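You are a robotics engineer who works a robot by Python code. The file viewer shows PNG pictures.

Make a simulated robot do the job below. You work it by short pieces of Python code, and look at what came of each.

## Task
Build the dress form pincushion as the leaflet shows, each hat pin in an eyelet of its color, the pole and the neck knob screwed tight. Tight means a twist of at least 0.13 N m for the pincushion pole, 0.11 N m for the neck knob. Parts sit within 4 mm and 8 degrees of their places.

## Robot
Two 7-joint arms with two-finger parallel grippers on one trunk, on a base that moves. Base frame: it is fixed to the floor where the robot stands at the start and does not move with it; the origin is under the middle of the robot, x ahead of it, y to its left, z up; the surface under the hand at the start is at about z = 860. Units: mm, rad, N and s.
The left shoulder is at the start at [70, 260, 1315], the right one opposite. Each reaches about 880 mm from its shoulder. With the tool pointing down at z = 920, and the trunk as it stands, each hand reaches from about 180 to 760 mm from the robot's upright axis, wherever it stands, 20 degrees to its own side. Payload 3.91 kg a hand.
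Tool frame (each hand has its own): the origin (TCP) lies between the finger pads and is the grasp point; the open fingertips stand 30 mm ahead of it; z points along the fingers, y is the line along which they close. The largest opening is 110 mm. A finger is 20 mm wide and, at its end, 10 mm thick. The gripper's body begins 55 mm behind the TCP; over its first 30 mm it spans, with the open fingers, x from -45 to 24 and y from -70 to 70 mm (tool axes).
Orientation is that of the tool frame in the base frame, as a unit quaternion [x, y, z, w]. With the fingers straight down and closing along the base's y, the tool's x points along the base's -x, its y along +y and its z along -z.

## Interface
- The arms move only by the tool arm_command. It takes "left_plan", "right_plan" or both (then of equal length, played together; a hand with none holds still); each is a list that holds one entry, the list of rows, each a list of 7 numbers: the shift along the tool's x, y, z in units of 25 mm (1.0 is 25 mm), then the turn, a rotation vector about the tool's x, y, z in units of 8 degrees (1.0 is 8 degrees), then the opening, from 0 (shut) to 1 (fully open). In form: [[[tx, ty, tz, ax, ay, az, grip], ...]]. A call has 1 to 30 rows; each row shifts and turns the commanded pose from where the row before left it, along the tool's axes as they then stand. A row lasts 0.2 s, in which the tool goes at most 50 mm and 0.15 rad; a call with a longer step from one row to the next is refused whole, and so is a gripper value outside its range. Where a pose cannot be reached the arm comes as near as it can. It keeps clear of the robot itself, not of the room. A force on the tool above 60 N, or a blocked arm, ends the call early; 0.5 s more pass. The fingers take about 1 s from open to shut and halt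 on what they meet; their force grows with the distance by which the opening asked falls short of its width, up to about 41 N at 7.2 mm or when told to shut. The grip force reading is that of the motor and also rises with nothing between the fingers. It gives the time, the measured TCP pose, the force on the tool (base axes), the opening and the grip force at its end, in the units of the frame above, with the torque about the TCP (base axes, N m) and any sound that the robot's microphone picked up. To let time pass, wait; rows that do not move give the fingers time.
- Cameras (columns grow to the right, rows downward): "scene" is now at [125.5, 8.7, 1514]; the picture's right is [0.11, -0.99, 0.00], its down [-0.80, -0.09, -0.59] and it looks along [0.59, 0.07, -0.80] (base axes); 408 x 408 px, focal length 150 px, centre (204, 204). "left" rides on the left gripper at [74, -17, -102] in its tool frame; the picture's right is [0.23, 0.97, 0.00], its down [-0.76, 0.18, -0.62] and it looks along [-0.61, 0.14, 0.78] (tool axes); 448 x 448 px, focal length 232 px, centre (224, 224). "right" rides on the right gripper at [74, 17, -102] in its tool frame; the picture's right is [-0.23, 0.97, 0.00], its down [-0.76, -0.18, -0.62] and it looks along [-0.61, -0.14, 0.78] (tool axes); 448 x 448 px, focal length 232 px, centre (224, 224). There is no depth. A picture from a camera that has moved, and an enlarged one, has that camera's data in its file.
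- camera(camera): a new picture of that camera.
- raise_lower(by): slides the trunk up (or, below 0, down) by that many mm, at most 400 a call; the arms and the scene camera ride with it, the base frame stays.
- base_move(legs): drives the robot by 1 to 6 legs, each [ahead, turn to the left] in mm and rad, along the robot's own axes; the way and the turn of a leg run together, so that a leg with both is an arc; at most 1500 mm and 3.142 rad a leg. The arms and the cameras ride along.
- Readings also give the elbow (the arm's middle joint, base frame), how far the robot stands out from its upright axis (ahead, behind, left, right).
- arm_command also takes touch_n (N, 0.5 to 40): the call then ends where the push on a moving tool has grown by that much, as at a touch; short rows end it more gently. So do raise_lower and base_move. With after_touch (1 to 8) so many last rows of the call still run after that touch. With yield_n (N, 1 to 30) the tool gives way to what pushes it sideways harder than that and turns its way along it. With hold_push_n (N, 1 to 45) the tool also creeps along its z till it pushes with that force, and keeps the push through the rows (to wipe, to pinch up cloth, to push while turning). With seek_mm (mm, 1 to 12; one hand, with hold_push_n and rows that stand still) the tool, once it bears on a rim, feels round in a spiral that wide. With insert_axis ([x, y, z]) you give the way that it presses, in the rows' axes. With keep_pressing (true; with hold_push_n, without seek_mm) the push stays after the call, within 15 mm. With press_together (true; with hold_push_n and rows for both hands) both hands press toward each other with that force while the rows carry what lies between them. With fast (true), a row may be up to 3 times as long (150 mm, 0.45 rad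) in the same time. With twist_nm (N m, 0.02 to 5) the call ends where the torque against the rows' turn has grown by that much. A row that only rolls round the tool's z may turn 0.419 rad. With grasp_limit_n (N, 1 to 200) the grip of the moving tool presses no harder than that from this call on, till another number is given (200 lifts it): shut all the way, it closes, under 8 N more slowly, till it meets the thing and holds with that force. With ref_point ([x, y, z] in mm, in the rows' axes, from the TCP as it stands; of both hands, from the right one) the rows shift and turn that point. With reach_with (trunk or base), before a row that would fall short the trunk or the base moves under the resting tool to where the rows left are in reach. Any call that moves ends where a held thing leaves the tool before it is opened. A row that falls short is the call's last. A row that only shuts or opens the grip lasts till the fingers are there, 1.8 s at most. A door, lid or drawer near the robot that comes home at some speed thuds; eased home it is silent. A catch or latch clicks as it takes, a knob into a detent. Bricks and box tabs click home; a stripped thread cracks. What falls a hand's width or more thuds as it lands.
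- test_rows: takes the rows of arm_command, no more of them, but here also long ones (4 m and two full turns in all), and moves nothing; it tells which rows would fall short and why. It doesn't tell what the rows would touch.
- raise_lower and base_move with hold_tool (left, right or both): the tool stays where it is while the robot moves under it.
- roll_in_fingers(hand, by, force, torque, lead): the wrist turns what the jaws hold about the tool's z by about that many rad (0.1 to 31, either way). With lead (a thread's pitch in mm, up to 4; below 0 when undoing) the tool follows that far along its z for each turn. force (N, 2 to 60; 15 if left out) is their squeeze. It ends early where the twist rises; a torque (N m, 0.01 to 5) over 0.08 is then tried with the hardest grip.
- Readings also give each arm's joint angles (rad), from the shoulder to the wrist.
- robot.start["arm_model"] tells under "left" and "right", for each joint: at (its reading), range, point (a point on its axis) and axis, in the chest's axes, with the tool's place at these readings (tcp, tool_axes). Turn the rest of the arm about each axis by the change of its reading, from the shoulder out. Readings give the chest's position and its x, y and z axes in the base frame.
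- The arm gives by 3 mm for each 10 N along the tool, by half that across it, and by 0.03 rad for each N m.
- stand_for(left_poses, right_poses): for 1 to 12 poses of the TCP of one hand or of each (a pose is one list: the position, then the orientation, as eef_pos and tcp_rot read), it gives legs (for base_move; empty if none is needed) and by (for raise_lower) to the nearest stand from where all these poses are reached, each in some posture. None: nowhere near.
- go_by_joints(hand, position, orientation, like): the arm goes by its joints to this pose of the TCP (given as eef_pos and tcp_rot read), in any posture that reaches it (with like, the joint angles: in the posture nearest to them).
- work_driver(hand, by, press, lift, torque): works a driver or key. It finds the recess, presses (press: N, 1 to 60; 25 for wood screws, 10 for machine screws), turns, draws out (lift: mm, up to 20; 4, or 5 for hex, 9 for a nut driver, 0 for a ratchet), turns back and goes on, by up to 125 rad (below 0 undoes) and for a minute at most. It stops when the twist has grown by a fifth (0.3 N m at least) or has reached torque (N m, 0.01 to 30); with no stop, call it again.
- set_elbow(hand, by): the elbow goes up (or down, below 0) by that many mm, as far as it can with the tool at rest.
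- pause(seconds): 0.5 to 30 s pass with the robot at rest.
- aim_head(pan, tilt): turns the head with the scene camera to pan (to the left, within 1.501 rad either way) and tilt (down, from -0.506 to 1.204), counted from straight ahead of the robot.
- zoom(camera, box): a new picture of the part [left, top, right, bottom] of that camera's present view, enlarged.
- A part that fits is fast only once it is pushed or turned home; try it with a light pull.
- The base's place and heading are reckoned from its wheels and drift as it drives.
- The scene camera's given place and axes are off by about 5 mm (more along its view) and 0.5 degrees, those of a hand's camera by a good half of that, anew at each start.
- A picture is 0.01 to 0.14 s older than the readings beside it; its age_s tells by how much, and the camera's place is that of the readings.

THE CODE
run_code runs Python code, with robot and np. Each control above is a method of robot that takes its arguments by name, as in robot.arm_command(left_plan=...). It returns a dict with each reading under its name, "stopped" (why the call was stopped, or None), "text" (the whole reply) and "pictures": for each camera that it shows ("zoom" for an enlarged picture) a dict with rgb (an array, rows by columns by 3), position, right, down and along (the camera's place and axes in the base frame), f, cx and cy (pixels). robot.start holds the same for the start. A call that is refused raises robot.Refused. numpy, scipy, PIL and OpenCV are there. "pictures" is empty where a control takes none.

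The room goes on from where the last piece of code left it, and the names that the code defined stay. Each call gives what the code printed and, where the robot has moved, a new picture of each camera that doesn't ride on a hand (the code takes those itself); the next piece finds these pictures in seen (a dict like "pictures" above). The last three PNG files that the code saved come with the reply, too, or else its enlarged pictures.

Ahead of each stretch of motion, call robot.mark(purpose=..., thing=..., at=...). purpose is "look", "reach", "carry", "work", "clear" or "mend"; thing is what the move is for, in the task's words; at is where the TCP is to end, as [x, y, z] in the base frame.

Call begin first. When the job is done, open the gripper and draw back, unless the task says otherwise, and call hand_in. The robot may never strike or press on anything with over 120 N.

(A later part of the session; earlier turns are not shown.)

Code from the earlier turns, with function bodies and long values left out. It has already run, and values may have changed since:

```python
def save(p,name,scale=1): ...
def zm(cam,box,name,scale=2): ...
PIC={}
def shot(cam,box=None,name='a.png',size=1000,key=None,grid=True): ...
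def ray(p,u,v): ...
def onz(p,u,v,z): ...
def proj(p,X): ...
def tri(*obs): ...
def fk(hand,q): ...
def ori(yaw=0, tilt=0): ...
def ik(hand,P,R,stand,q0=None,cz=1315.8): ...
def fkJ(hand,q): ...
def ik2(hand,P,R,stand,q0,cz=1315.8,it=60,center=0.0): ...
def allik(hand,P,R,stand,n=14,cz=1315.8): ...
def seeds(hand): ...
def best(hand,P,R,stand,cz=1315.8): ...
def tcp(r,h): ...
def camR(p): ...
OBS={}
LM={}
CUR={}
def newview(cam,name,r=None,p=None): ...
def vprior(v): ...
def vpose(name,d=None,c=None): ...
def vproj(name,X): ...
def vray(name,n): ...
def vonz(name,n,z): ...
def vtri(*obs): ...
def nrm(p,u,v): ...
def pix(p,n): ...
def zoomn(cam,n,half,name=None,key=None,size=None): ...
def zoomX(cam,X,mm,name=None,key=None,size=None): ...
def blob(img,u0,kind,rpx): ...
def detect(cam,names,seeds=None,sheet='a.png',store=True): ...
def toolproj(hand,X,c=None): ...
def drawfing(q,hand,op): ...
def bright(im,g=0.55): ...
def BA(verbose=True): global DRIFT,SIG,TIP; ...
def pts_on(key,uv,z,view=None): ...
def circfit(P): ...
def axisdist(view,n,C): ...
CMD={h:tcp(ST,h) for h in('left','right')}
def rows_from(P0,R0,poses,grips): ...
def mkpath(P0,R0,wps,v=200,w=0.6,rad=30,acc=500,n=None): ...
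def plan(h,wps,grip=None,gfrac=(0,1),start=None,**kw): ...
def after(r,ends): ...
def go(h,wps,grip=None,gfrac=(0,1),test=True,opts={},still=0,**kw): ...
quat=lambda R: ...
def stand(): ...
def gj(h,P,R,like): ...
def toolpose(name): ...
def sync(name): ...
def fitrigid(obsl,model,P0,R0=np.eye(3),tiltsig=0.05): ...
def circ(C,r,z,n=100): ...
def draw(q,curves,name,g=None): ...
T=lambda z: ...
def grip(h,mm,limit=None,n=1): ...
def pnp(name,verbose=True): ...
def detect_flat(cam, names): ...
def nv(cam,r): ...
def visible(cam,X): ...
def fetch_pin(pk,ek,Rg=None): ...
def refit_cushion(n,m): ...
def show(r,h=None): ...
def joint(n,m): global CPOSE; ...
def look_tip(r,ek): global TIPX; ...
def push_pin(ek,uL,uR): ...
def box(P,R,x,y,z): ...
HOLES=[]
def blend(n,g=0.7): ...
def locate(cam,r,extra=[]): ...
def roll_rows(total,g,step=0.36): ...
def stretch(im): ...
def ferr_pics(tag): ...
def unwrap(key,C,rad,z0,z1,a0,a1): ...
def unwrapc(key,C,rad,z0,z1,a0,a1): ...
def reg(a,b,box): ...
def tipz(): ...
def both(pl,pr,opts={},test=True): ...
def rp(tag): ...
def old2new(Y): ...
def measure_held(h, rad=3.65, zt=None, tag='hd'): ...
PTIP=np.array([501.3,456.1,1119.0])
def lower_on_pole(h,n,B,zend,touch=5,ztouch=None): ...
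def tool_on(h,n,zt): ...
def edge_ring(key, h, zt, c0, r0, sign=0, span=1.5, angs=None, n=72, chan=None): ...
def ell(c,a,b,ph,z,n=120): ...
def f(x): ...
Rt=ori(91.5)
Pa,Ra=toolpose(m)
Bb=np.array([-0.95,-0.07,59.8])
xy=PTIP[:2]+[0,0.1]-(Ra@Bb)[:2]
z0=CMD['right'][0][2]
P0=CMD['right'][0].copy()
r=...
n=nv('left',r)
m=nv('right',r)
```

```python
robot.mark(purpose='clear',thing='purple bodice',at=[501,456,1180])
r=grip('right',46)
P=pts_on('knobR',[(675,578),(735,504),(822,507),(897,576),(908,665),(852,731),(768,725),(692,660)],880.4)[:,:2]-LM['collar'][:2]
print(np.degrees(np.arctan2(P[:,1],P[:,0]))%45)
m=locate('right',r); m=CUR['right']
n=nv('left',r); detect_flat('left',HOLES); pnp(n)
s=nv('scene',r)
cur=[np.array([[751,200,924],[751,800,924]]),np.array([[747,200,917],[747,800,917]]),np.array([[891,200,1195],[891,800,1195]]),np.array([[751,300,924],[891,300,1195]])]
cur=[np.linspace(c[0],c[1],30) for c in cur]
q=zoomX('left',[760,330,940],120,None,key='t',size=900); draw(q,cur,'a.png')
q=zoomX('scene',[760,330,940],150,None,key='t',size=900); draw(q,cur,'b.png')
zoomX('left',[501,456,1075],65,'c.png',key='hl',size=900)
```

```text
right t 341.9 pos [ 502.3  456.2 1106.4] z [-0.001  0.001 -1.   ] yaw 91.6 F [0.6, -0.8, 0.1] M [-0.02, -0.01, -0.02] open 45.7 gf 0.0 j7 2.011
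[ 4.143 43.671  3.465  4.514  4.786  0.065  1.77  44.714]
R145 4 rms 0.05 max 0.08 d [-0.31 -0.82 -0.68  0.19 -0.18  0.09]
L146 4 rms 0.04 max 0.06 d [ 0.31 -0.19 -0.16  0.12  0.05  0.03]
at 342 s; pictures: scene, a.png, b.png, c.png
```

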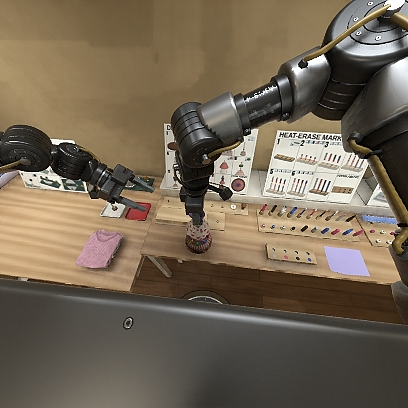

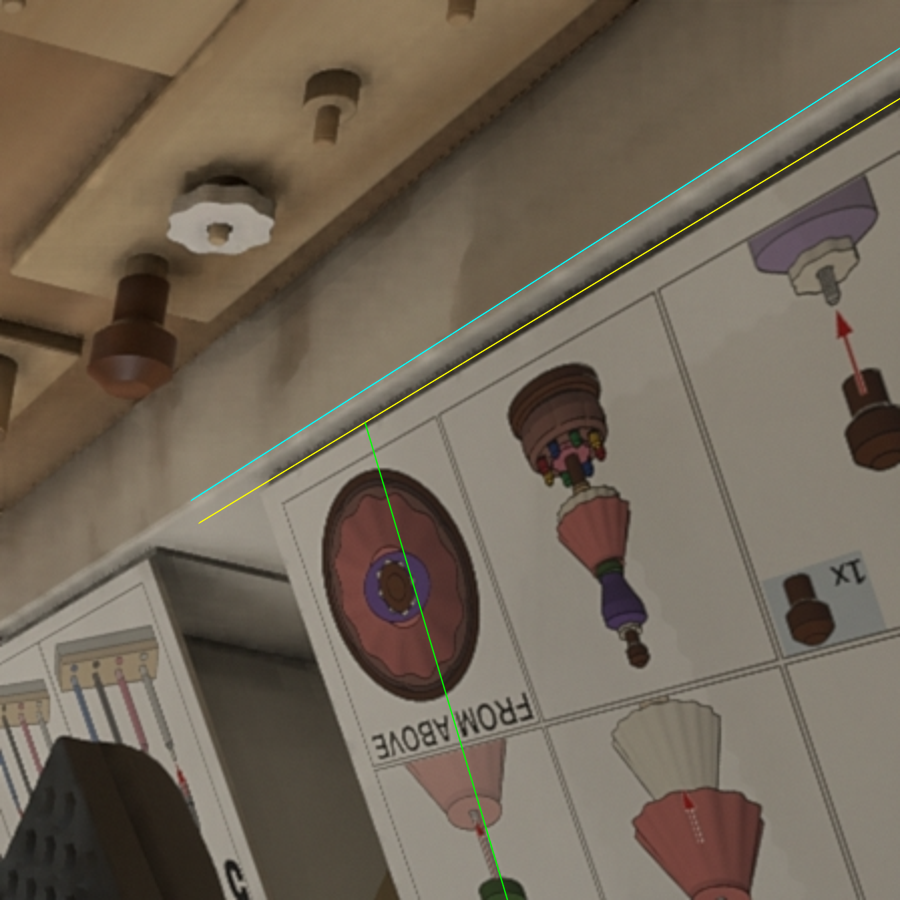

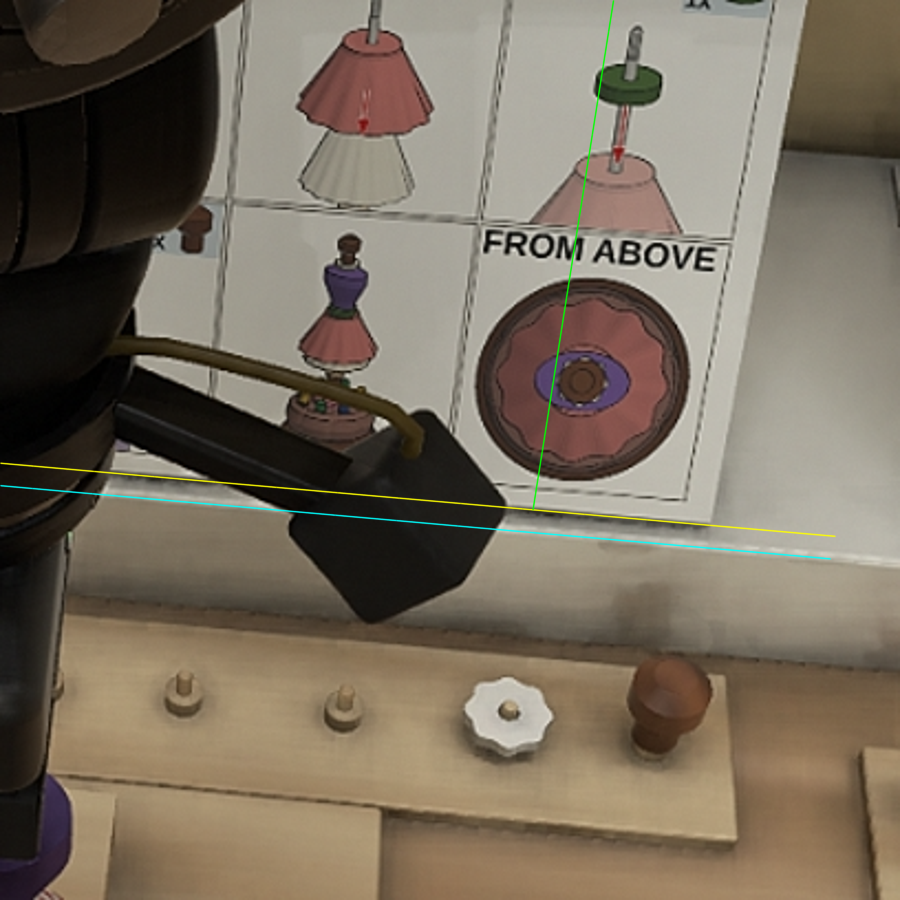

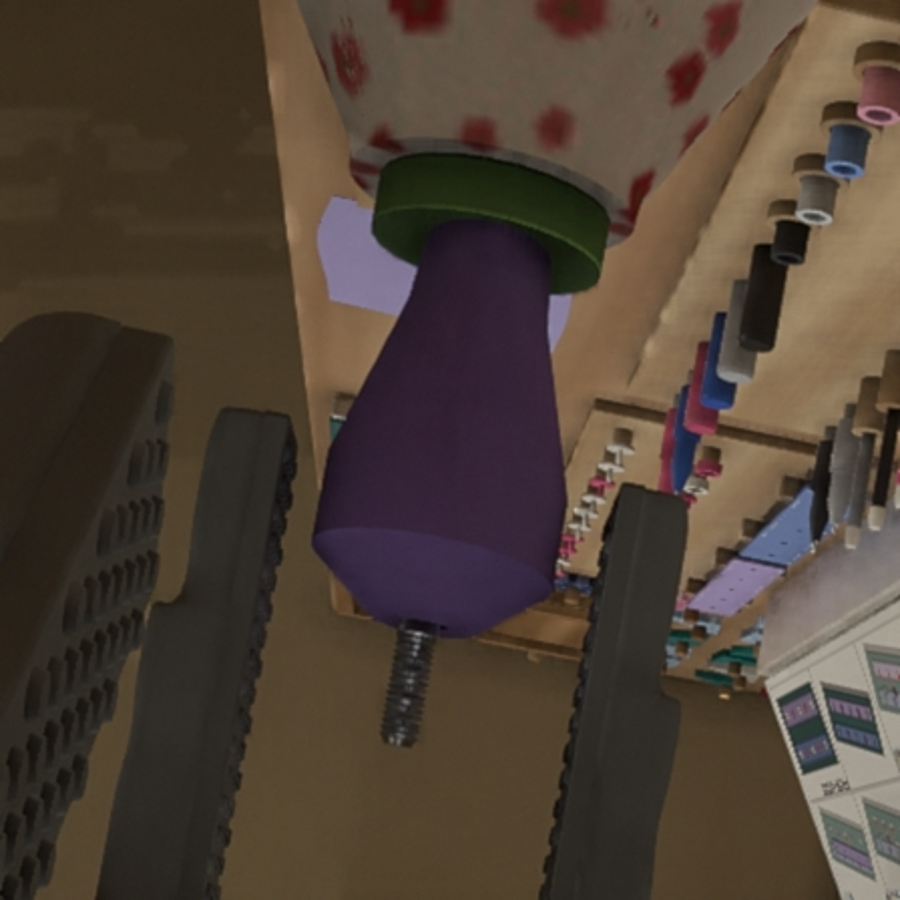

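```python
P0=CMD['right'][0].copy()
Rc=ori(68.5)
robot.mark(purpose='reach',thing='white collar',at=[698.2,300.9,904])
r=go('right',[(np.r_[P0[:2],1185.],Rt),(np.array([610,370,1160.]),ori(80)),(np.array([697.5,301,1010.]),Rc),(np.array([697.8,300.9,932.]),Rc)],grip=40/110,gfrac=(0.5,1),v=220,rad=25)
m=locate('right',r); m=CUR['right']
print(OBS[m].keys(),toolpose(m)[0])
shot('right',None,'a.png',900)
zoomX('right',[698,301,880],30,'b.png',key='colR',size=900)
n=nv('left',r); detect_flat('left',HOLES); pnp(n)
zoomX('left',[720,300,940],100,'c.png',key='hl',size=900)
```

```text
right t 345.1 pos [697.5 299.  933.5] z [ 0.002 -0.003 -1.   ] yaw 68.4 F [-0.4, 0.6, -0.2] M [0.0, -0.05, 0.01] open 39.6 gf 0.0 j7 1.611
dict_keys([]) [697.573 299.723 933.536]
L149 4 rms 0.05 max 0.05 d [ 0.33 -0.2  -0.1   0.11  0.06  0.02]
at 345 s; pictures: scene, a.png, b.png, c.png
```

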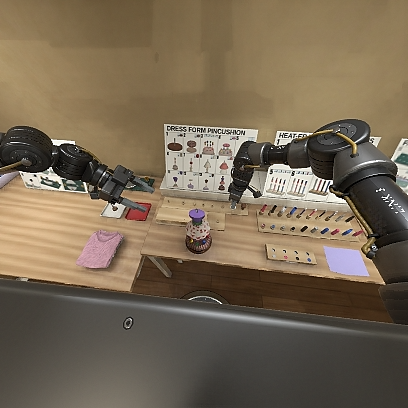

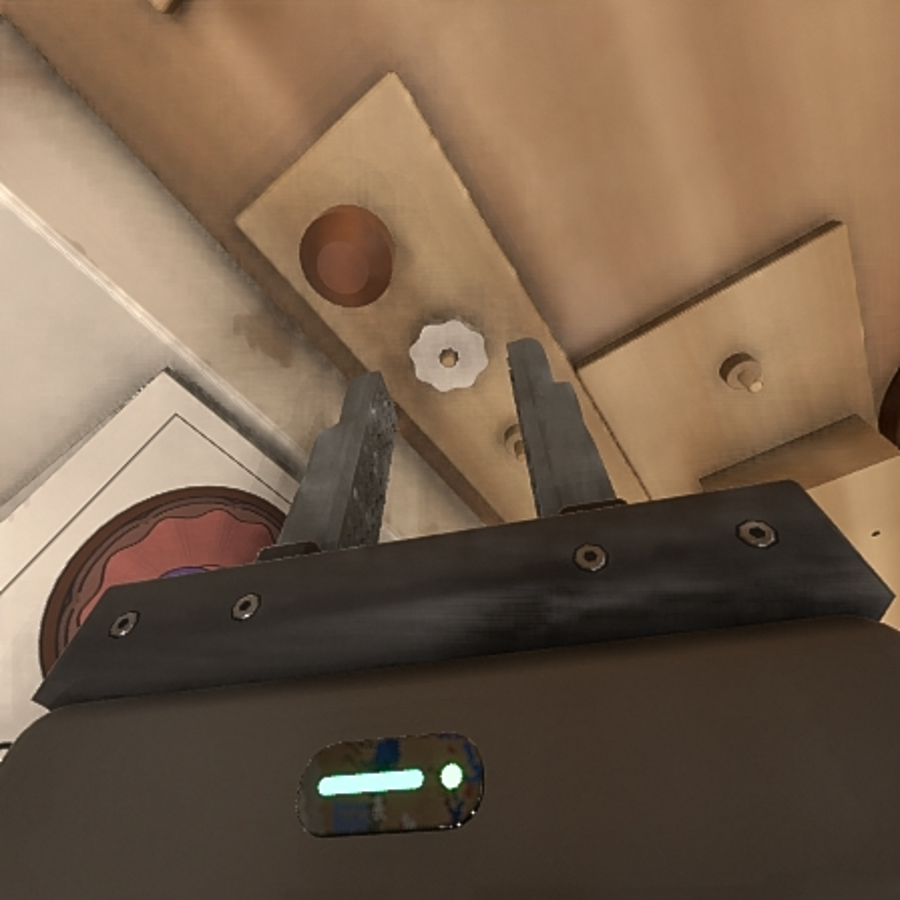

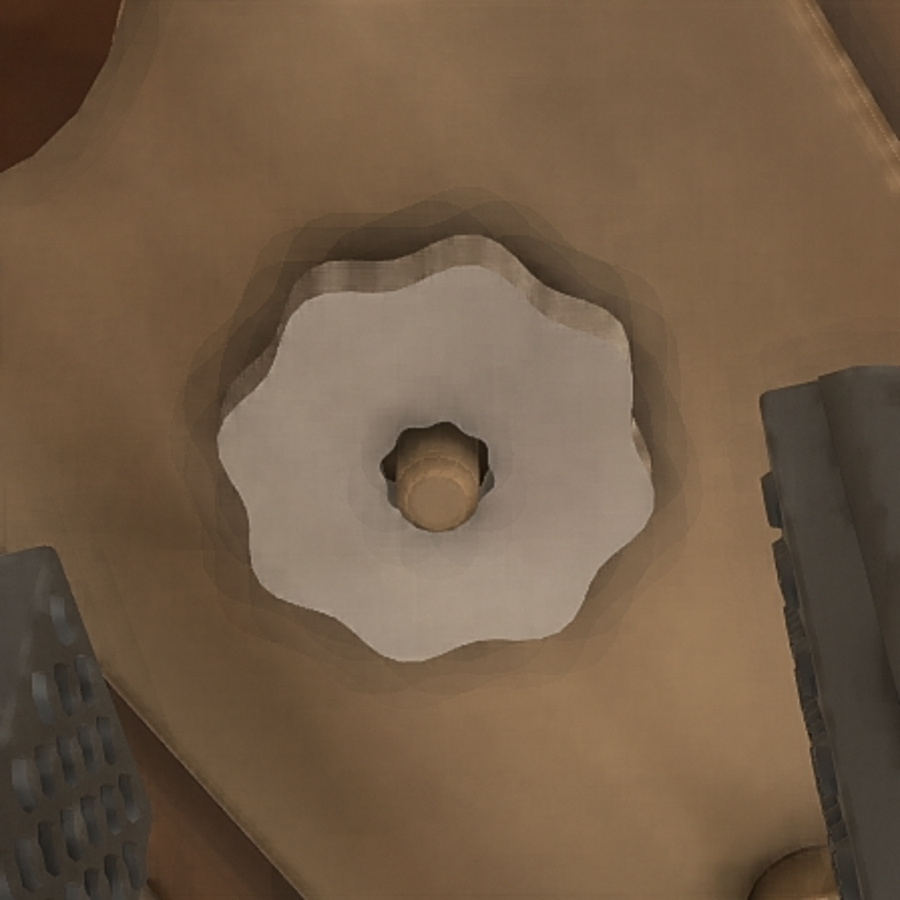

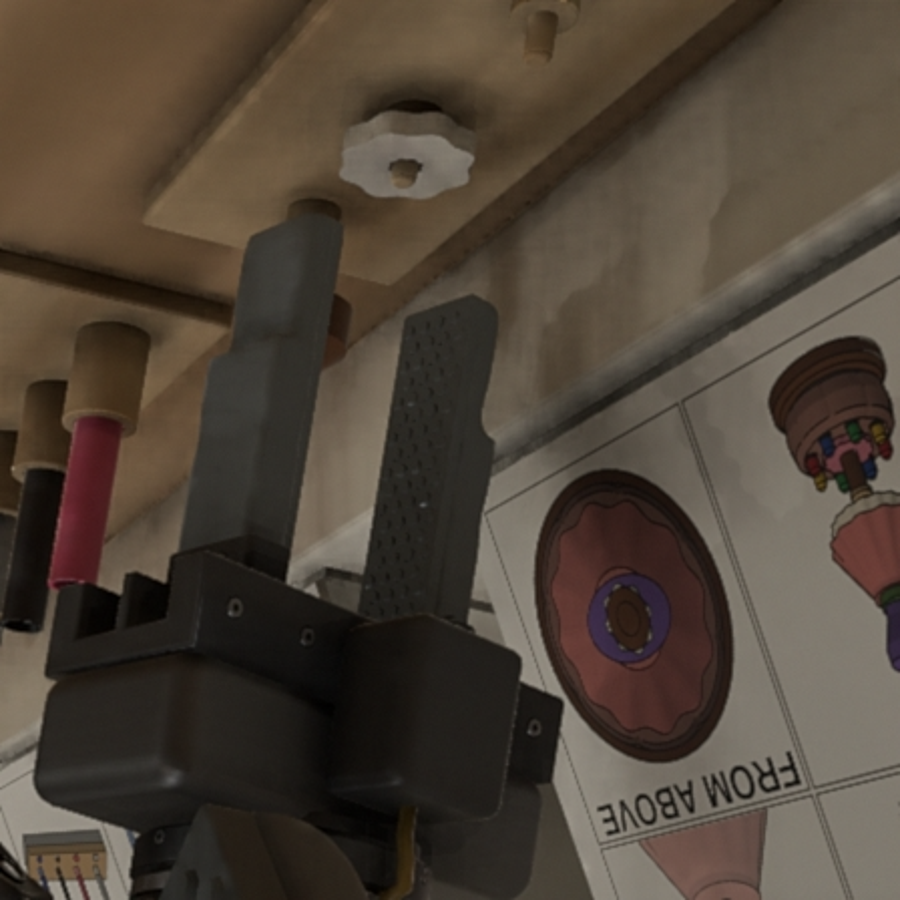

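```python
zoomX('left',[698,301,880],25,'a.png',key='colL',size=900)
lob=[(218,442),(308,298),(477,266),(626,346),(653,503),(566,631),(405,661),(260,583)]
Pa,Ra=toolpose(m)
for z in [879.5,880.5,881.5]:
    P=pts_on('colR',lob,z); c=circfit(P); print(z,c,(np.r_[c[0],z]-Pa)@Ra)
P=pts_on('colR',lob,880.5)[:,:2]-c[0]; print(np.degrees(np.arctan2(P[:,1],P[:,0]))%45)
draw(PIC['colL'],[circ(LM['collar'],14.7,880.5),circ(LM['collar'],14.7,875.5)],'a.png')
```

```text
879.5 (array([699.716, 302.196]), np.float64(14.94931410146663), np.float64(0.2897041284028017)) [-3.137 -0.929 54.036]
880.5 (array([699.414, 301.777]), np.float64(14.854872461677816), np.float64(0.287873935209916)) [-2.636 -0.805 53.036]
881.5 (array([699.113, 301.359]), np.float64(14.76043082189506), np.float64(0.2860437420140407)) [-2.135 -0.682 52.036]
[ 3.366  0.367  0.251  0.456 44.483  0.034  0.988  0.859]
at 345 s; pictures: a.png
```

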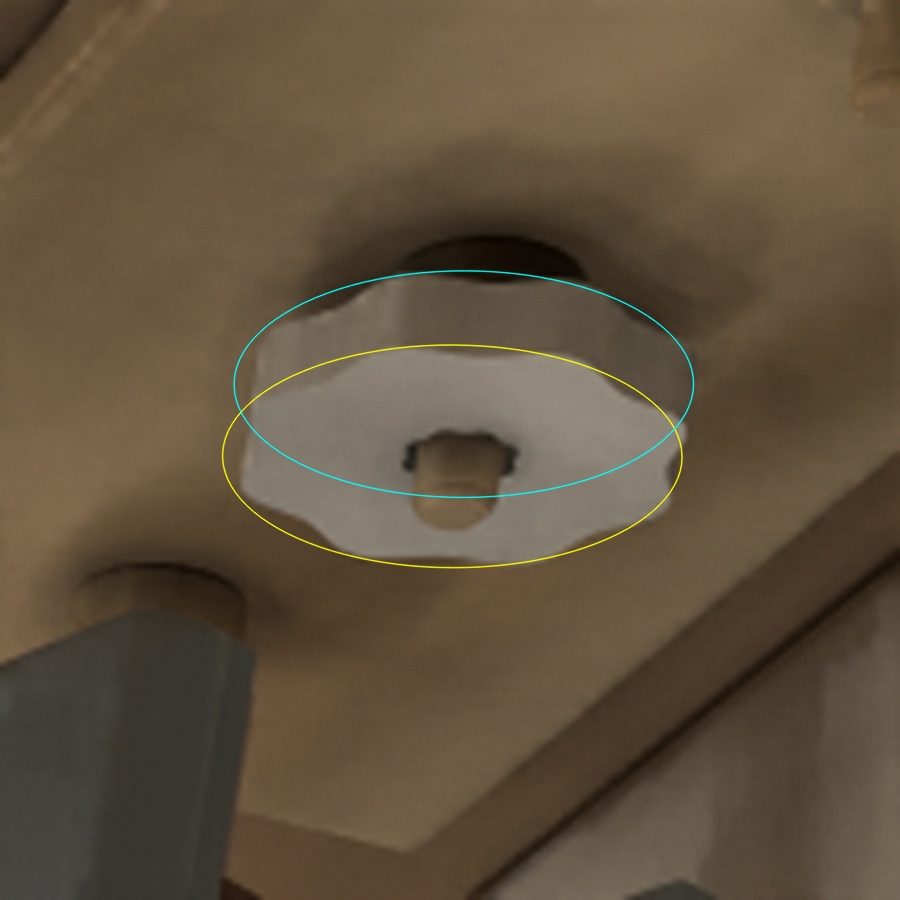

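```python
LM['collar']=np.array([699.1,301.4,880.6])
blend(m,0.7)
r=go('right',[(np.r_[LM['collar'][:2],904.],Rc)],v=60)
m=nv('right',r); Pa,Ra=toolpose(m); print(Pa)
z=shot('right',[150,110,300,260],'a.png',900)
n=nv('left',r); detect_flat('left',HOLES); pnp(n)
zoomX('left',[720,300,920],80,'c.png',key='hl',size=900)
print(edge_ring('a.png','right',Pa[2]-880.8,[0,0],3.65,span=1.5))
```

```text
right t 346.2 pos [699.6 300.5 904.4] z [ 0.002 -0.003 -1.   ] yaw 68.4 F [0.1, 0.4, -0.9] M [-0.01, 0.01, -0.01] open 39.6 gf 0.1 j7 1.58
[699.655 301.016 903.513]
L151 4 rms 0.05 max 0.07 d [ 0.29 -0.17 -0.2   0.11  0.06  0.04]
(array([-0.137, -0.103,  3.745]), np.float64(0.5555555555555556))
at 346 s; pictures: scene, a.png, c.png
```

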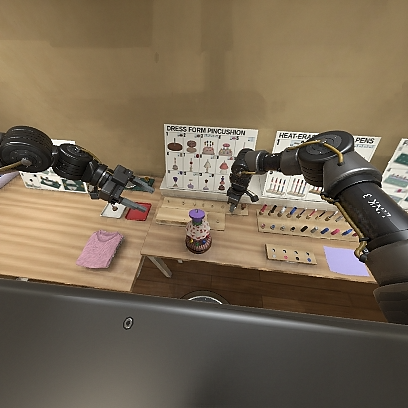

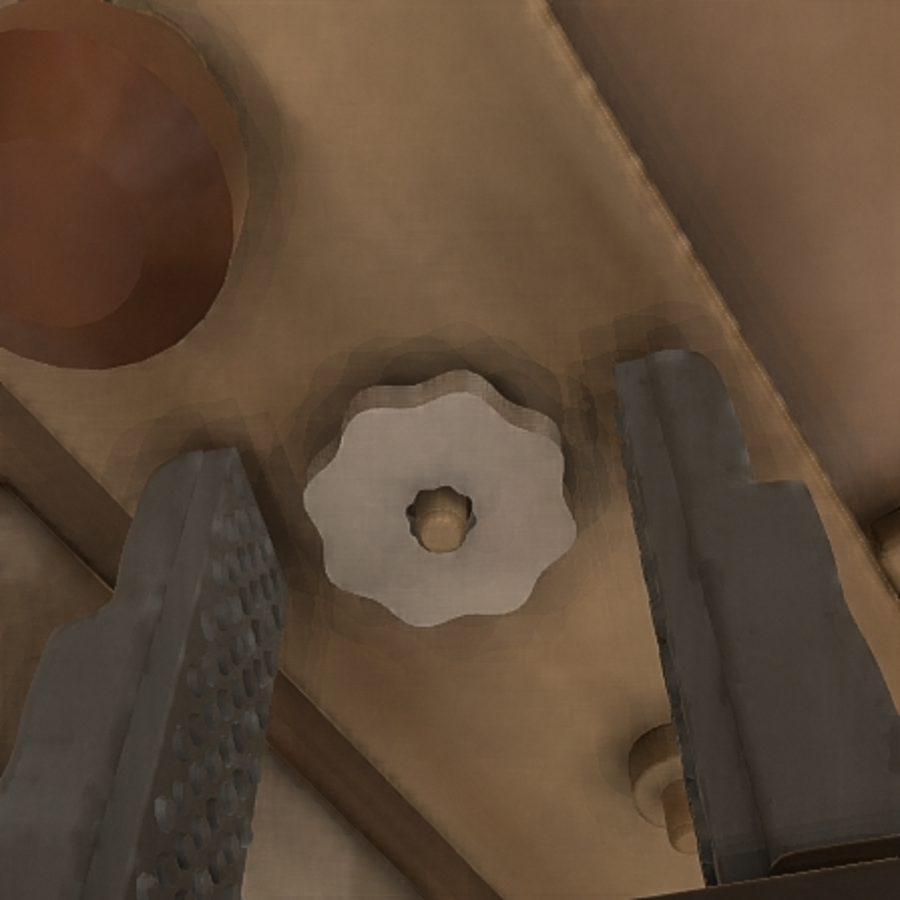

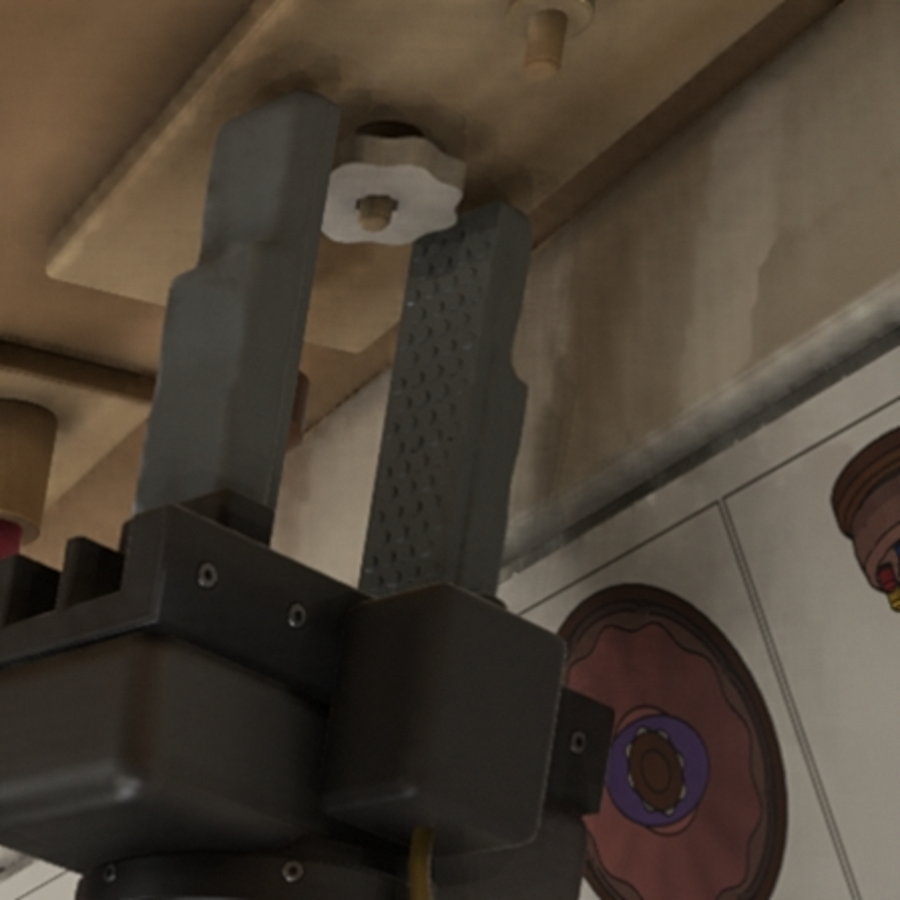

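```python
r=grip('right',0,limit=15)
m=nv('right',r); z=shot('right',[150,110,300,260],'a.png',900,key='col0')
ztc=22.7
e=edge_ring('col0','right',ztc,[0,0],3.65,span=1.5); print(e)
Bc=np.r_[e[0][:2],ztc+5]
P0=CMD['right'][0].copy()
robot.mark(purpose='carry',thing='white collar',at=[501.3,456.1,1129])
r=go('right',[(P0+[0,0,20],None)],v=50)
Rt=ori(69)
xy=PTIP[:2]-(Rt@Bc)[:2]
if r['stopped'] is None and np.linalg.norm(r['right_ft_force'])<3 and r['right_grasp_force']>8:
    r=go('right',[(np.array([697,301,1010.]),Rc),(np.array([610,370,1175.]),Rt),(np.r_[xy,1178.],Rt),(np.r_[xy,1158.],Rt)],v=220,rad=20)
    m=locate('right',r); m=CUR['right']; print(toolpose(m)[0],OBS[m].keys())
    z=shot('right',[150,110,300,260],'b.png',900,key='col1'); PIC['col1']['view']=m
    e=edge_ring('col1','right',ztc,[0,0],3.65,span=1.5); print(e)
    n=nv('left',r); detect_flat('left',HOLES); pnp(n)
    zoomX('left',[501,456,1120],45,'c.png',key='hl',size=900)
```

```text
right t 348.1 pos [699.3 300.3 904.8] z [ 0.002 -0.003 -1.   ] yaw 68.4 F [-0.3, -0.4, 1.3] M [0.02, 0.01, 0.02] open 25.6 gf 11.7 j7 1.58
(array([-0.459,  0.094,  3.734]), np.float64(0.5972222222222222))
right t 349.0 pos [699.  298.7 924.7] z [ 0.003 -0.005 -1.   ] yaw 68.4 F [0.0, 0.9, -0.3] M [0.01, 0.0, 0.0] open 25.3 gf 11.9 j7 1.588
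right t 352.1 pos [ 500.2  456.1 1157.8] z [-0.001 -0.006 -1.   ] yaw 68.8 F [-0.3, 0.9, 0.3] M [-0.04, -0.04, 0.0] open 25.3 gf 12.5 j7 2.386
R153 3 rms 0.02 max 0.03 d [-0.23 -0.12 -0.21  0.03 -0.11  0.  ]
[ 500.486  456.137 1157.113] dict_keys(['hpR1', 'hpB1', 'hpY2'])
(array([-0.352,  0.09 ,  3.592]), np.float64(0.559322033898305))
L154 4 rms 0.05 max 0.08 d [ 0.42 -0.16 -0.08  0.13  0.07  0.05]
at 352 s; pictures: scene, a.png, b.png, c.png
```

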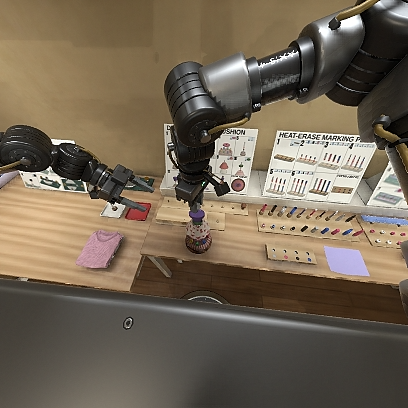

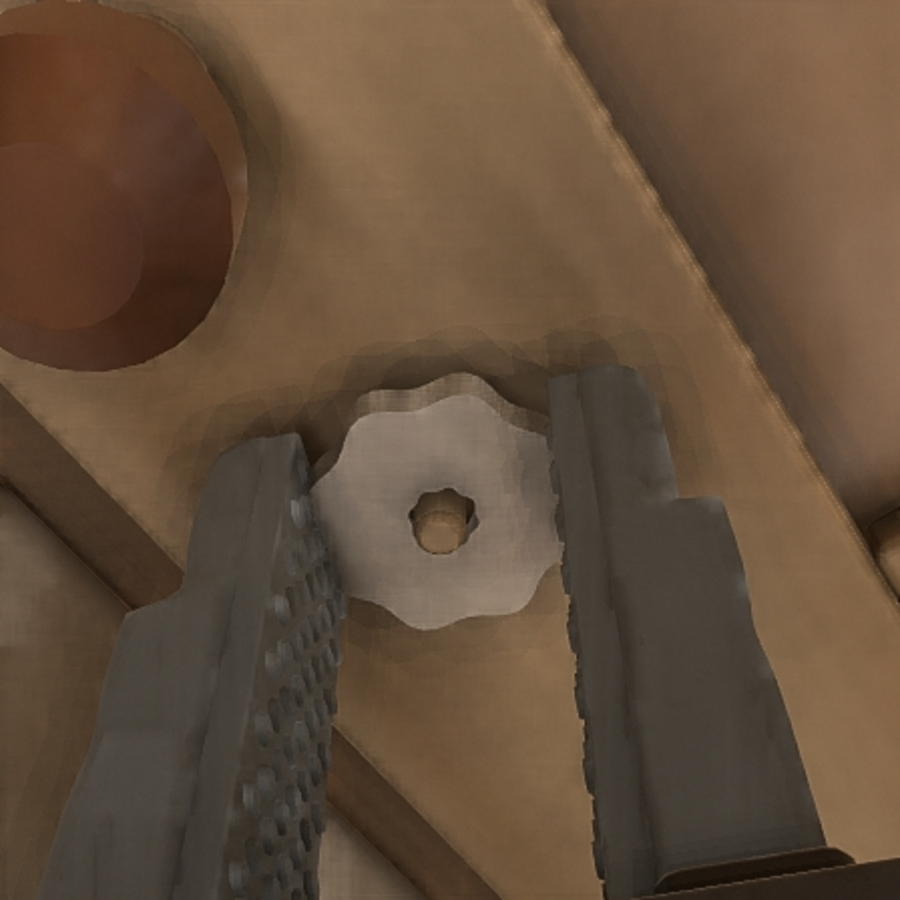

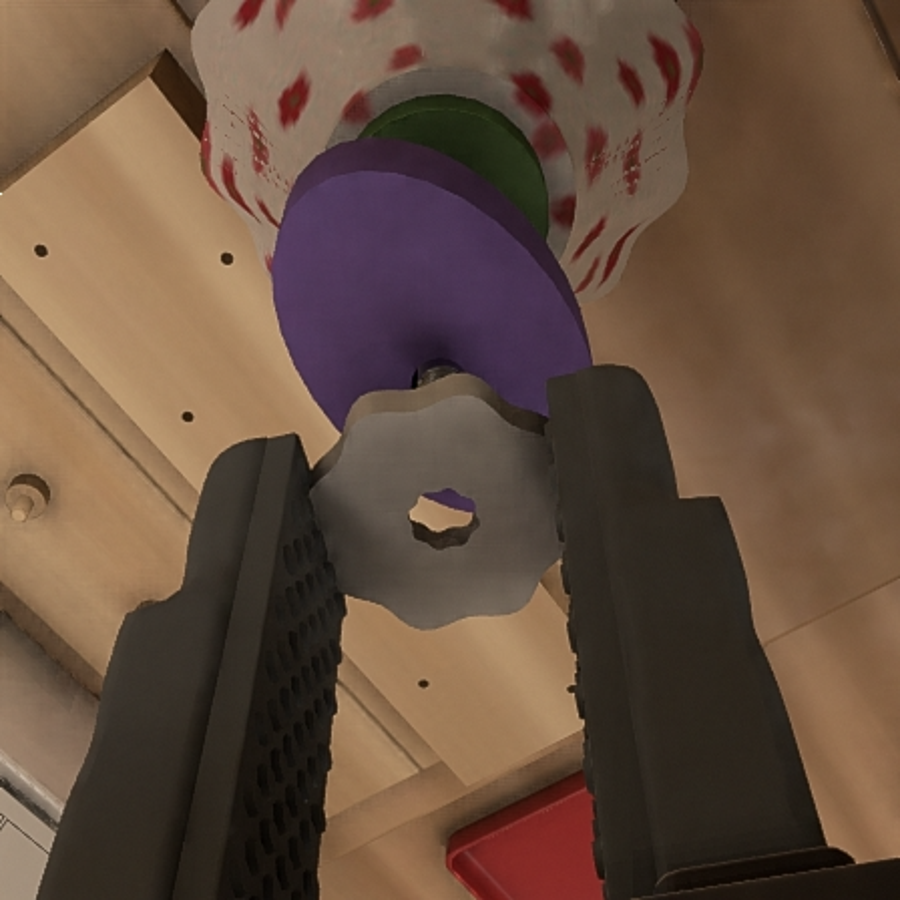

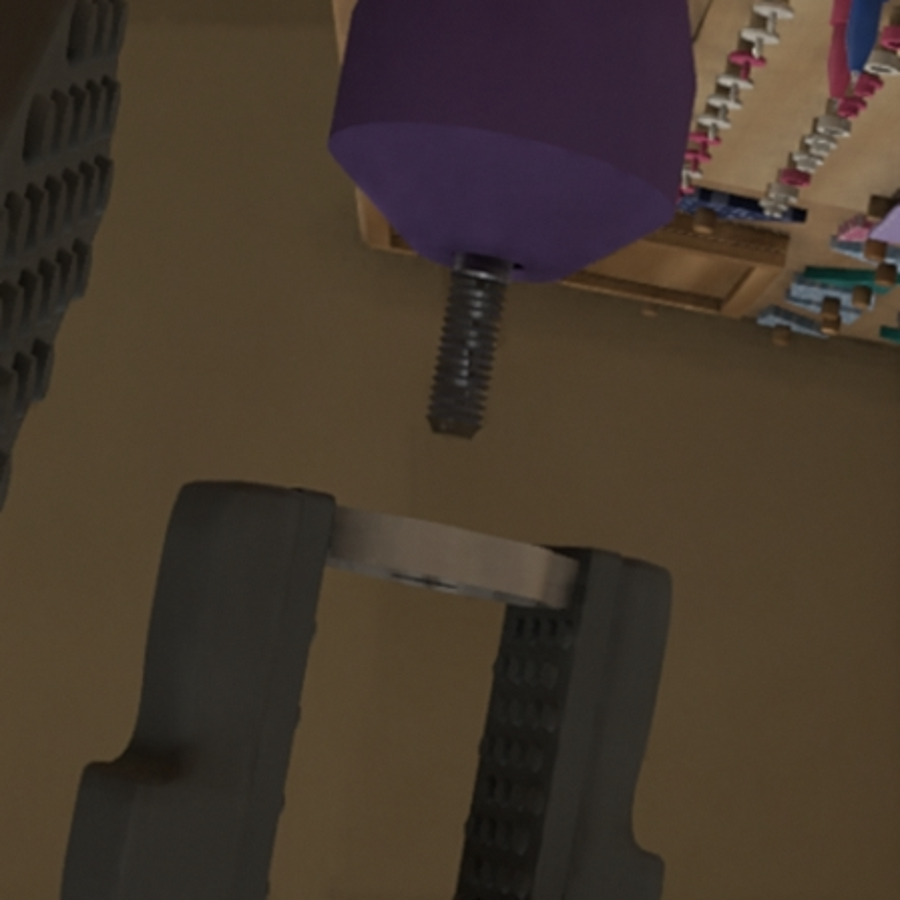

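```python
Pa,Ra=toolpose(m)
Bc=np.array([-0.35,0.09,27.7])
print('bore-tip',Pa+Ra@Bc-PTIP)
print('tip',axisdist(n,nrm('hl',453,435),PTIP),'bore top',axisdist(n,nrm('hl',424,583),PTIP),'bod top',axisdist(n,nrm('hl',483,264),PTIP))
print(vtri((n,nrm('hl',424,583)),(m,nrm('col1',443.5,518.5))))
blend(m,0.8)
xy=PTIP[:2]-(Ra@Bc)[:2]; print(xy,CMD['right'][0])
z0=CMD['right'][0][2]
r=go('right',[(np.r_[xy,z0-4],None),(np.r_[xy,1132.],None)],v=22,rad=1.5,opts=dict(touch_n=3))
print(r['stopped'])
m=nv('right',r); z=shot('right',[150,110,300,260],'b.png',900,key='col1')
n=nv('left',r); detect_flat('left',HOLES); pnp(n)
zoomX('left',[501,456,1110],45,'c.png',key='hl',size=900)
```

```text
bore-tip [-0.79   0.241 10.412]
tip (0.3, 1118.5) bore top (0.5, 1133.5) bod top (0.3, 1101.0)
(array([ 500.741,  456.663, 1133.559]), [0.03, 0.03])
[501.276 455.895] [ 500.634  456.037 1157.291]
right t 354.1 pos [ 501.2  454.8 1133.2] z [-0.004 -0.005 -1.   ] yaw 69.0 F [0.3, -0.8, 0.1] M [0.02, -0.01, 0.01] open 25.3 gf 12.2 j7 2.386
>> stopped in row 6 (right hand): the force on the tool changed by as much as was asked; the commanded pose now lies on the row's line, as far along as the tool got
stopped in row 6 (right hand): the force on the tool changed by as much as was asked; the commanded pose now lies on the row's line, as far along as the tool got
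L156 4 rms 0.04 max 0.06 d [ 0.33 -0.17 -0.12  0.12  0.05  0.04]
at 354 s; pictures: scene, b.png, c.png
```

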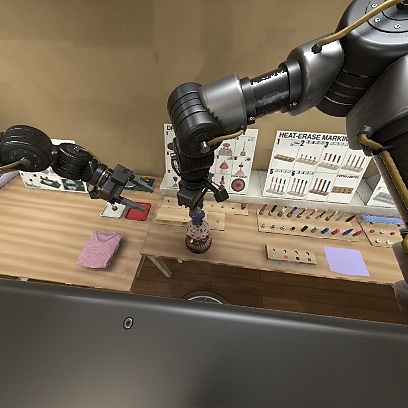

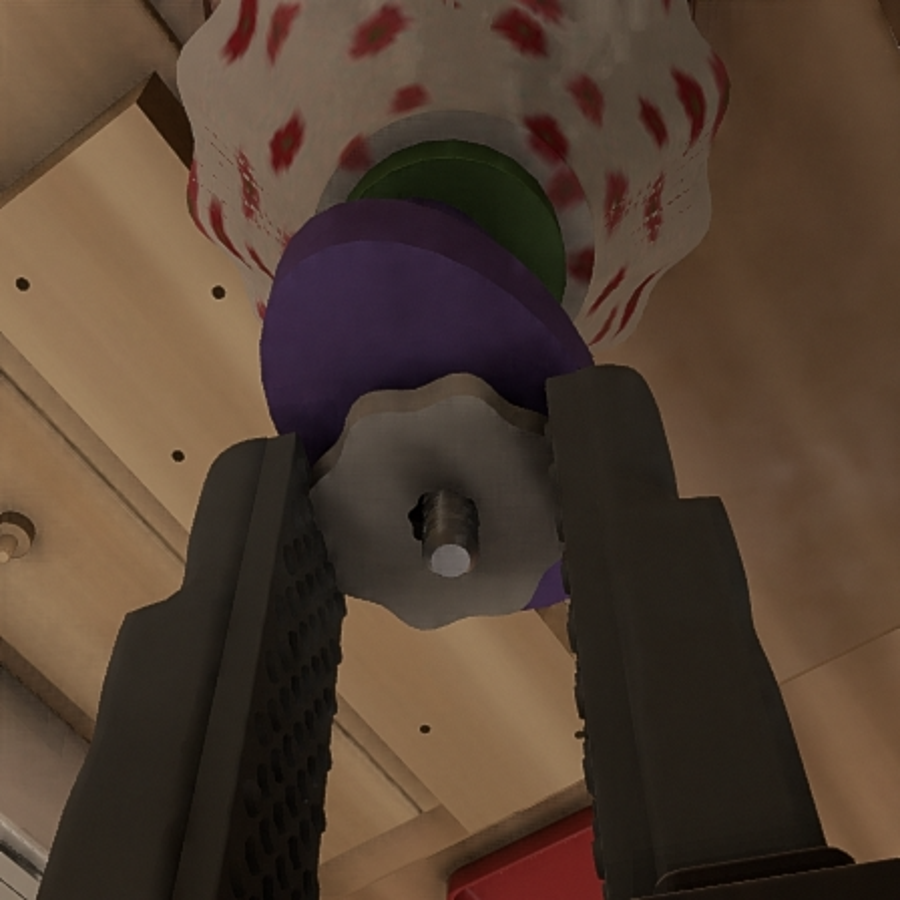

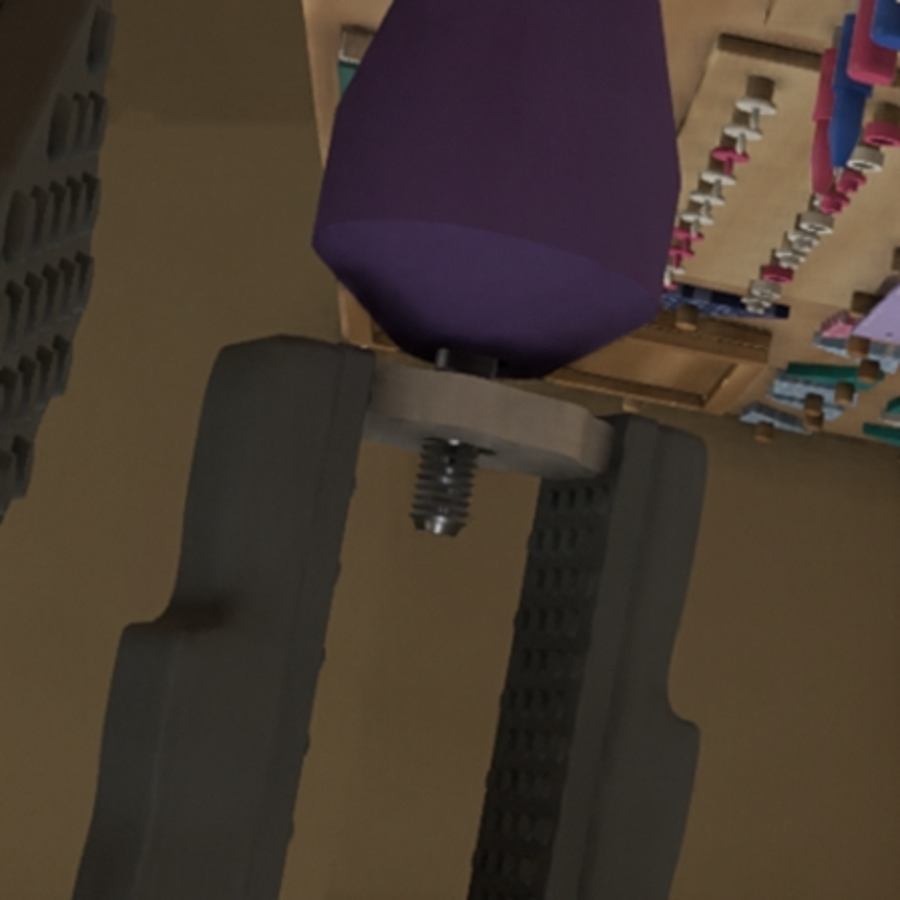

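```python
P0=CMD['right'][0].copy(); print(P0)
xy=P0[:2]+0.6*Rt[:2,1]
r=go('right',[(np.r_[xy,P0[2]-1],None),(np.r_[xy,P0[2]-4.2],None)],v=6,rad=0.5,opts=dict(touch_n=3))
m=nv('right',r); z=shot('right',[150,110,300,260],'b.png',900,key='col1')
n=nv('left',r); detect_flat('left',HOLES); pnp(n)
zoomX('left',[501,456,1110],45,'c.png',key='hl',size=900)
```

```text
[ 501.2  454.8 1133.2]
right t 355.4 pos [ 502.7  455.3 1130.2] z [-0.001 -0.006 -1.   ] yaw 68.9 F [-1.1, -0.3, 0.0] M [0.01, 0.0, 0.02] open 25.3 gf 12.1 j7 2.388
L158 4 rms 0.04 max 0.06 d [ 0.26 -0.17 -0.17  0.11  0.06  0.03]
at 355 s; pictures: scene, b.png, c.png
```

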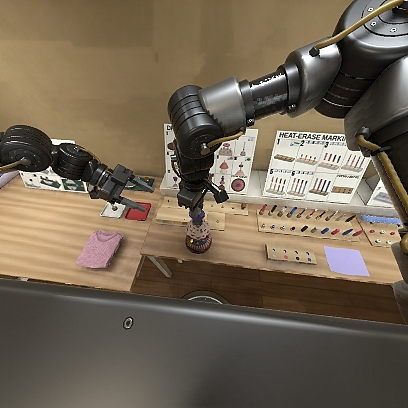

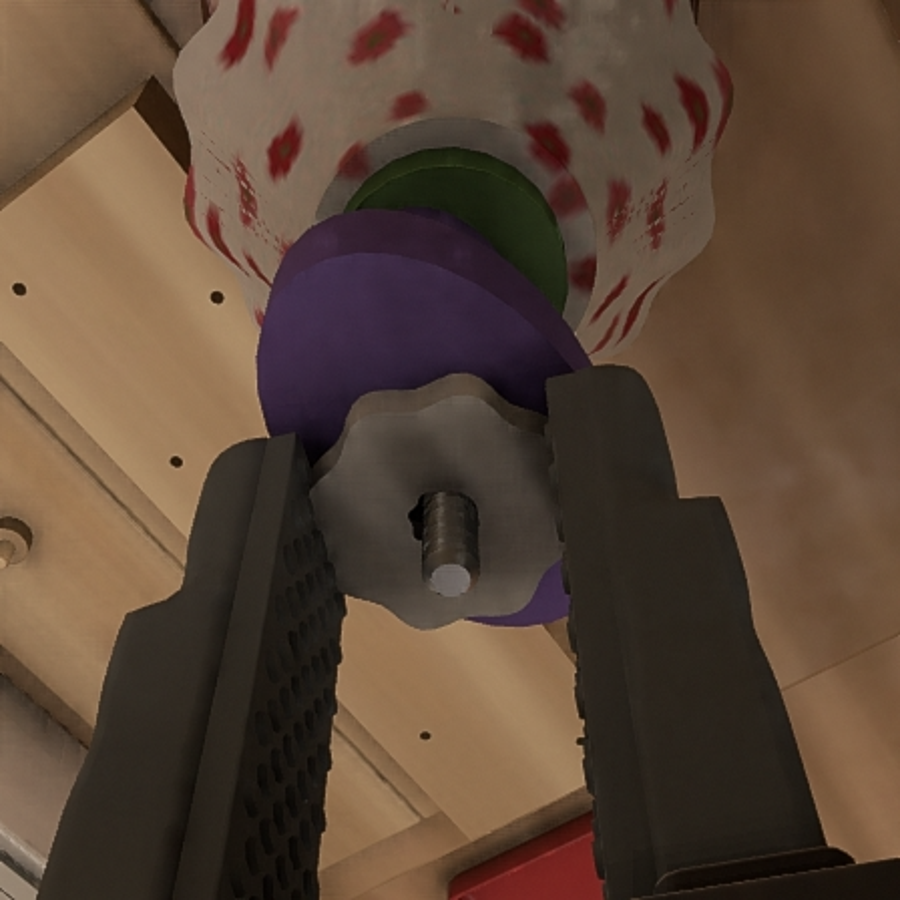

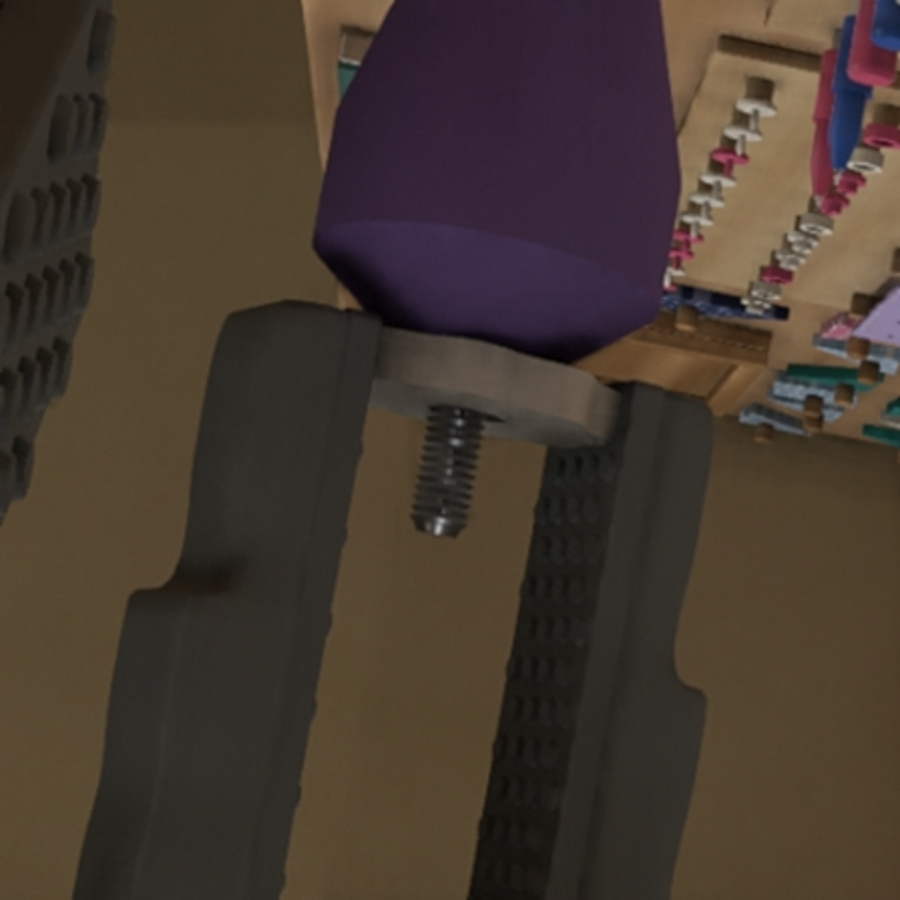

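```python
robot.mark(purpose='clear',thing='white collar',at=[501,456,1180])
r=grip('right',38)
n=nv('left',r); detect_flat('left',HOLES); pnp(n)
zoomX('left',[501,456,1110],45,'c.png',key='hl',size=900)
P0=CMD['right'][0].copy()
Rk=ori(270)
LM['knob']=np.array([699.0,251.4,908.2])
wk=[(np.r_[P0[:2],1150.],Rt),(np.r_[P0[:2],1185.],ori(85)),(np.array([610,345,1160.]),ori(185)),(np.array([695,254,1030.]),ori(262)),(np.array([699,251.4,950.]),Rk)]
pl=plan('right',wk,grip=42/110,gfrac=(0.5,1),v=220,w=0.73,rad=20)
print(type(pl),len(pl))
rows=pl[0] if isinstance(pl,tuple) else pl
print(len(rows), np.abs(np.array(rows)).max(0))
print(robot.test_rows(right_plan=[rows[:30]])['text'])
for yw in [270,355]:
    print(yw,best('right',np.array([699,251.4,920.]),ori(yw),stand()),best('right',np.array([501,456,1160.]),ori(yw),stand()))
```

```text
right t 356.0 pos [ 503.   455.6 1130. ] z [-0.001 -0.006 -1.   ] yaw 68.9 F [0.0, 0.8, 0.5] M [-0.02, 0.01, -0.01] open 38.1 gf 0.0 j7 2.386
L159 4 rms 0.04 max 0.06 d [ 0.25 -0.16 -0.16  0.11  0.06  0.03]
<class 'tuple'> 3
28 [0.507 0.529 1.666 0.008 0.024 1.023 0.382]
every row is in reach
270 (array([ 1.556,  0.202, -2.095,  1.263, -1.061,  0.139, -2.022]), np.float64(0.40503011269742095), array([ 559.286,   93.969, 1294.666])) (array([ 2.19 , -0.154, -1.906,  1.863, -0.974,  0.465, -1.068]), np.float64(0.24714063078696386), array([ 487.592,  229.43 , 1521.957]))
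355 (array([ 1.488,  0.229, -1.936,  1.226, -1.182,  0.05 ,  2.699]), np.float64(0.28405317597772206), array([ 556.534,   85.981, 1273.74 ])) (array([ 2.217, -0.163, -1.939,  1.867, -0.925,  0.476, -2.538]), np.float64(0.23863827968252543), array([ 481.898,  232.111, 1528.956]))
at 356 s; pictures: scene, c.png
```

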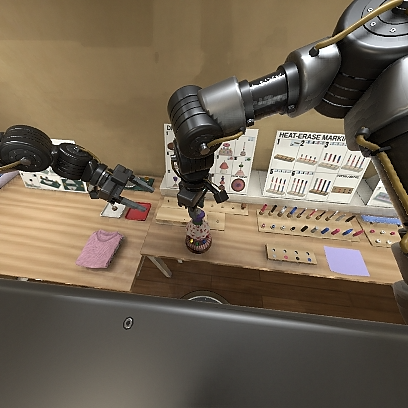

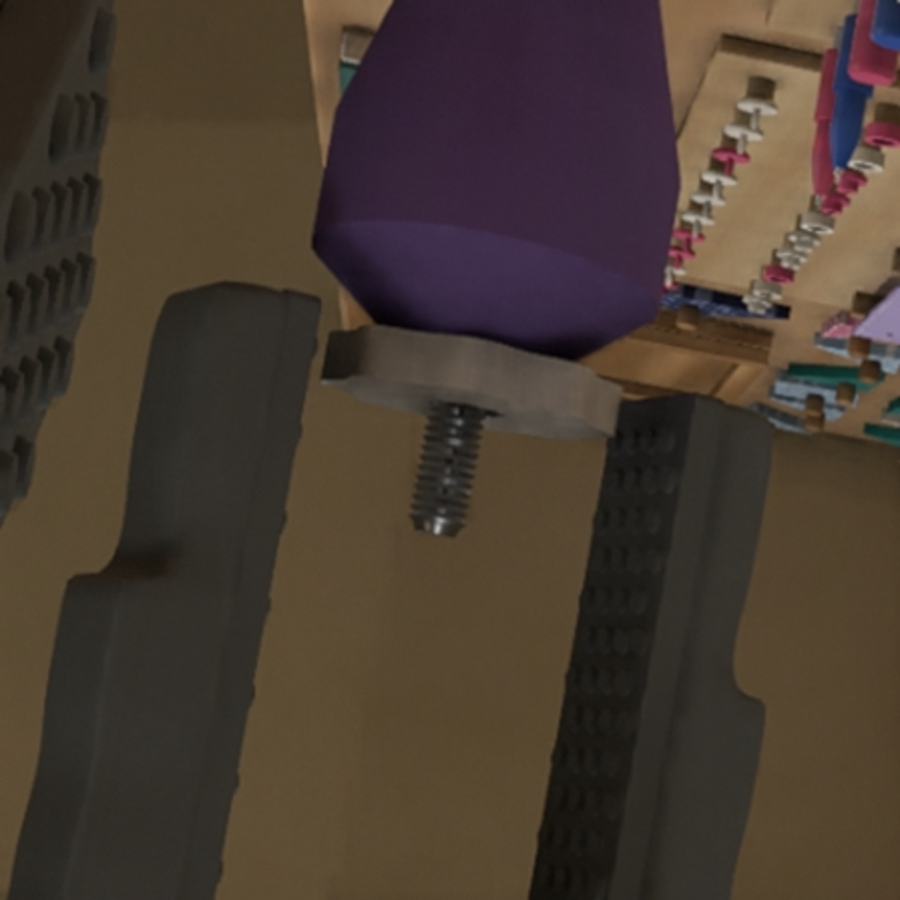

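```python
robot.mark(purpose='reach',thing='neck knob',at=[699,251.4,920])
r=go('right',wk,grip=42/110,gfrac=(0.5,1),v=220,w=0.73,rad=20)
m=locate('right',r); m=CUR['right']
print(OBS[m].keys(),toolpose(m)[0])
shot('right',None,'a.png',900)
zoomX('right',[699,251.4,900],30,'b.png',key='knR',size=900)
n=nv('left',r); detect_flat('left',HOLES); pnp(n)
zoomX('left',[700,230,940],100,'c.png',key='hl',size=900)
```

```text
right t 362.0 pos [700.3 251.2 952.2] z [ 0.     0.003 -1.   ] yaw -90.3 F [-0.5, -0.7, 1.0] M [0.02, -0.01, -0.03] open 42.3 gf 0.2 j7 -1.929
dict_keys([]) [700.562 251.271 951.399]
L161 4 rms 0.04 max 0.06 d [ 0.27 -0.16 -0.16  0.1   0.06  0.04]
at 362 s; pictures: scene, a.png, b.png, c.png
```

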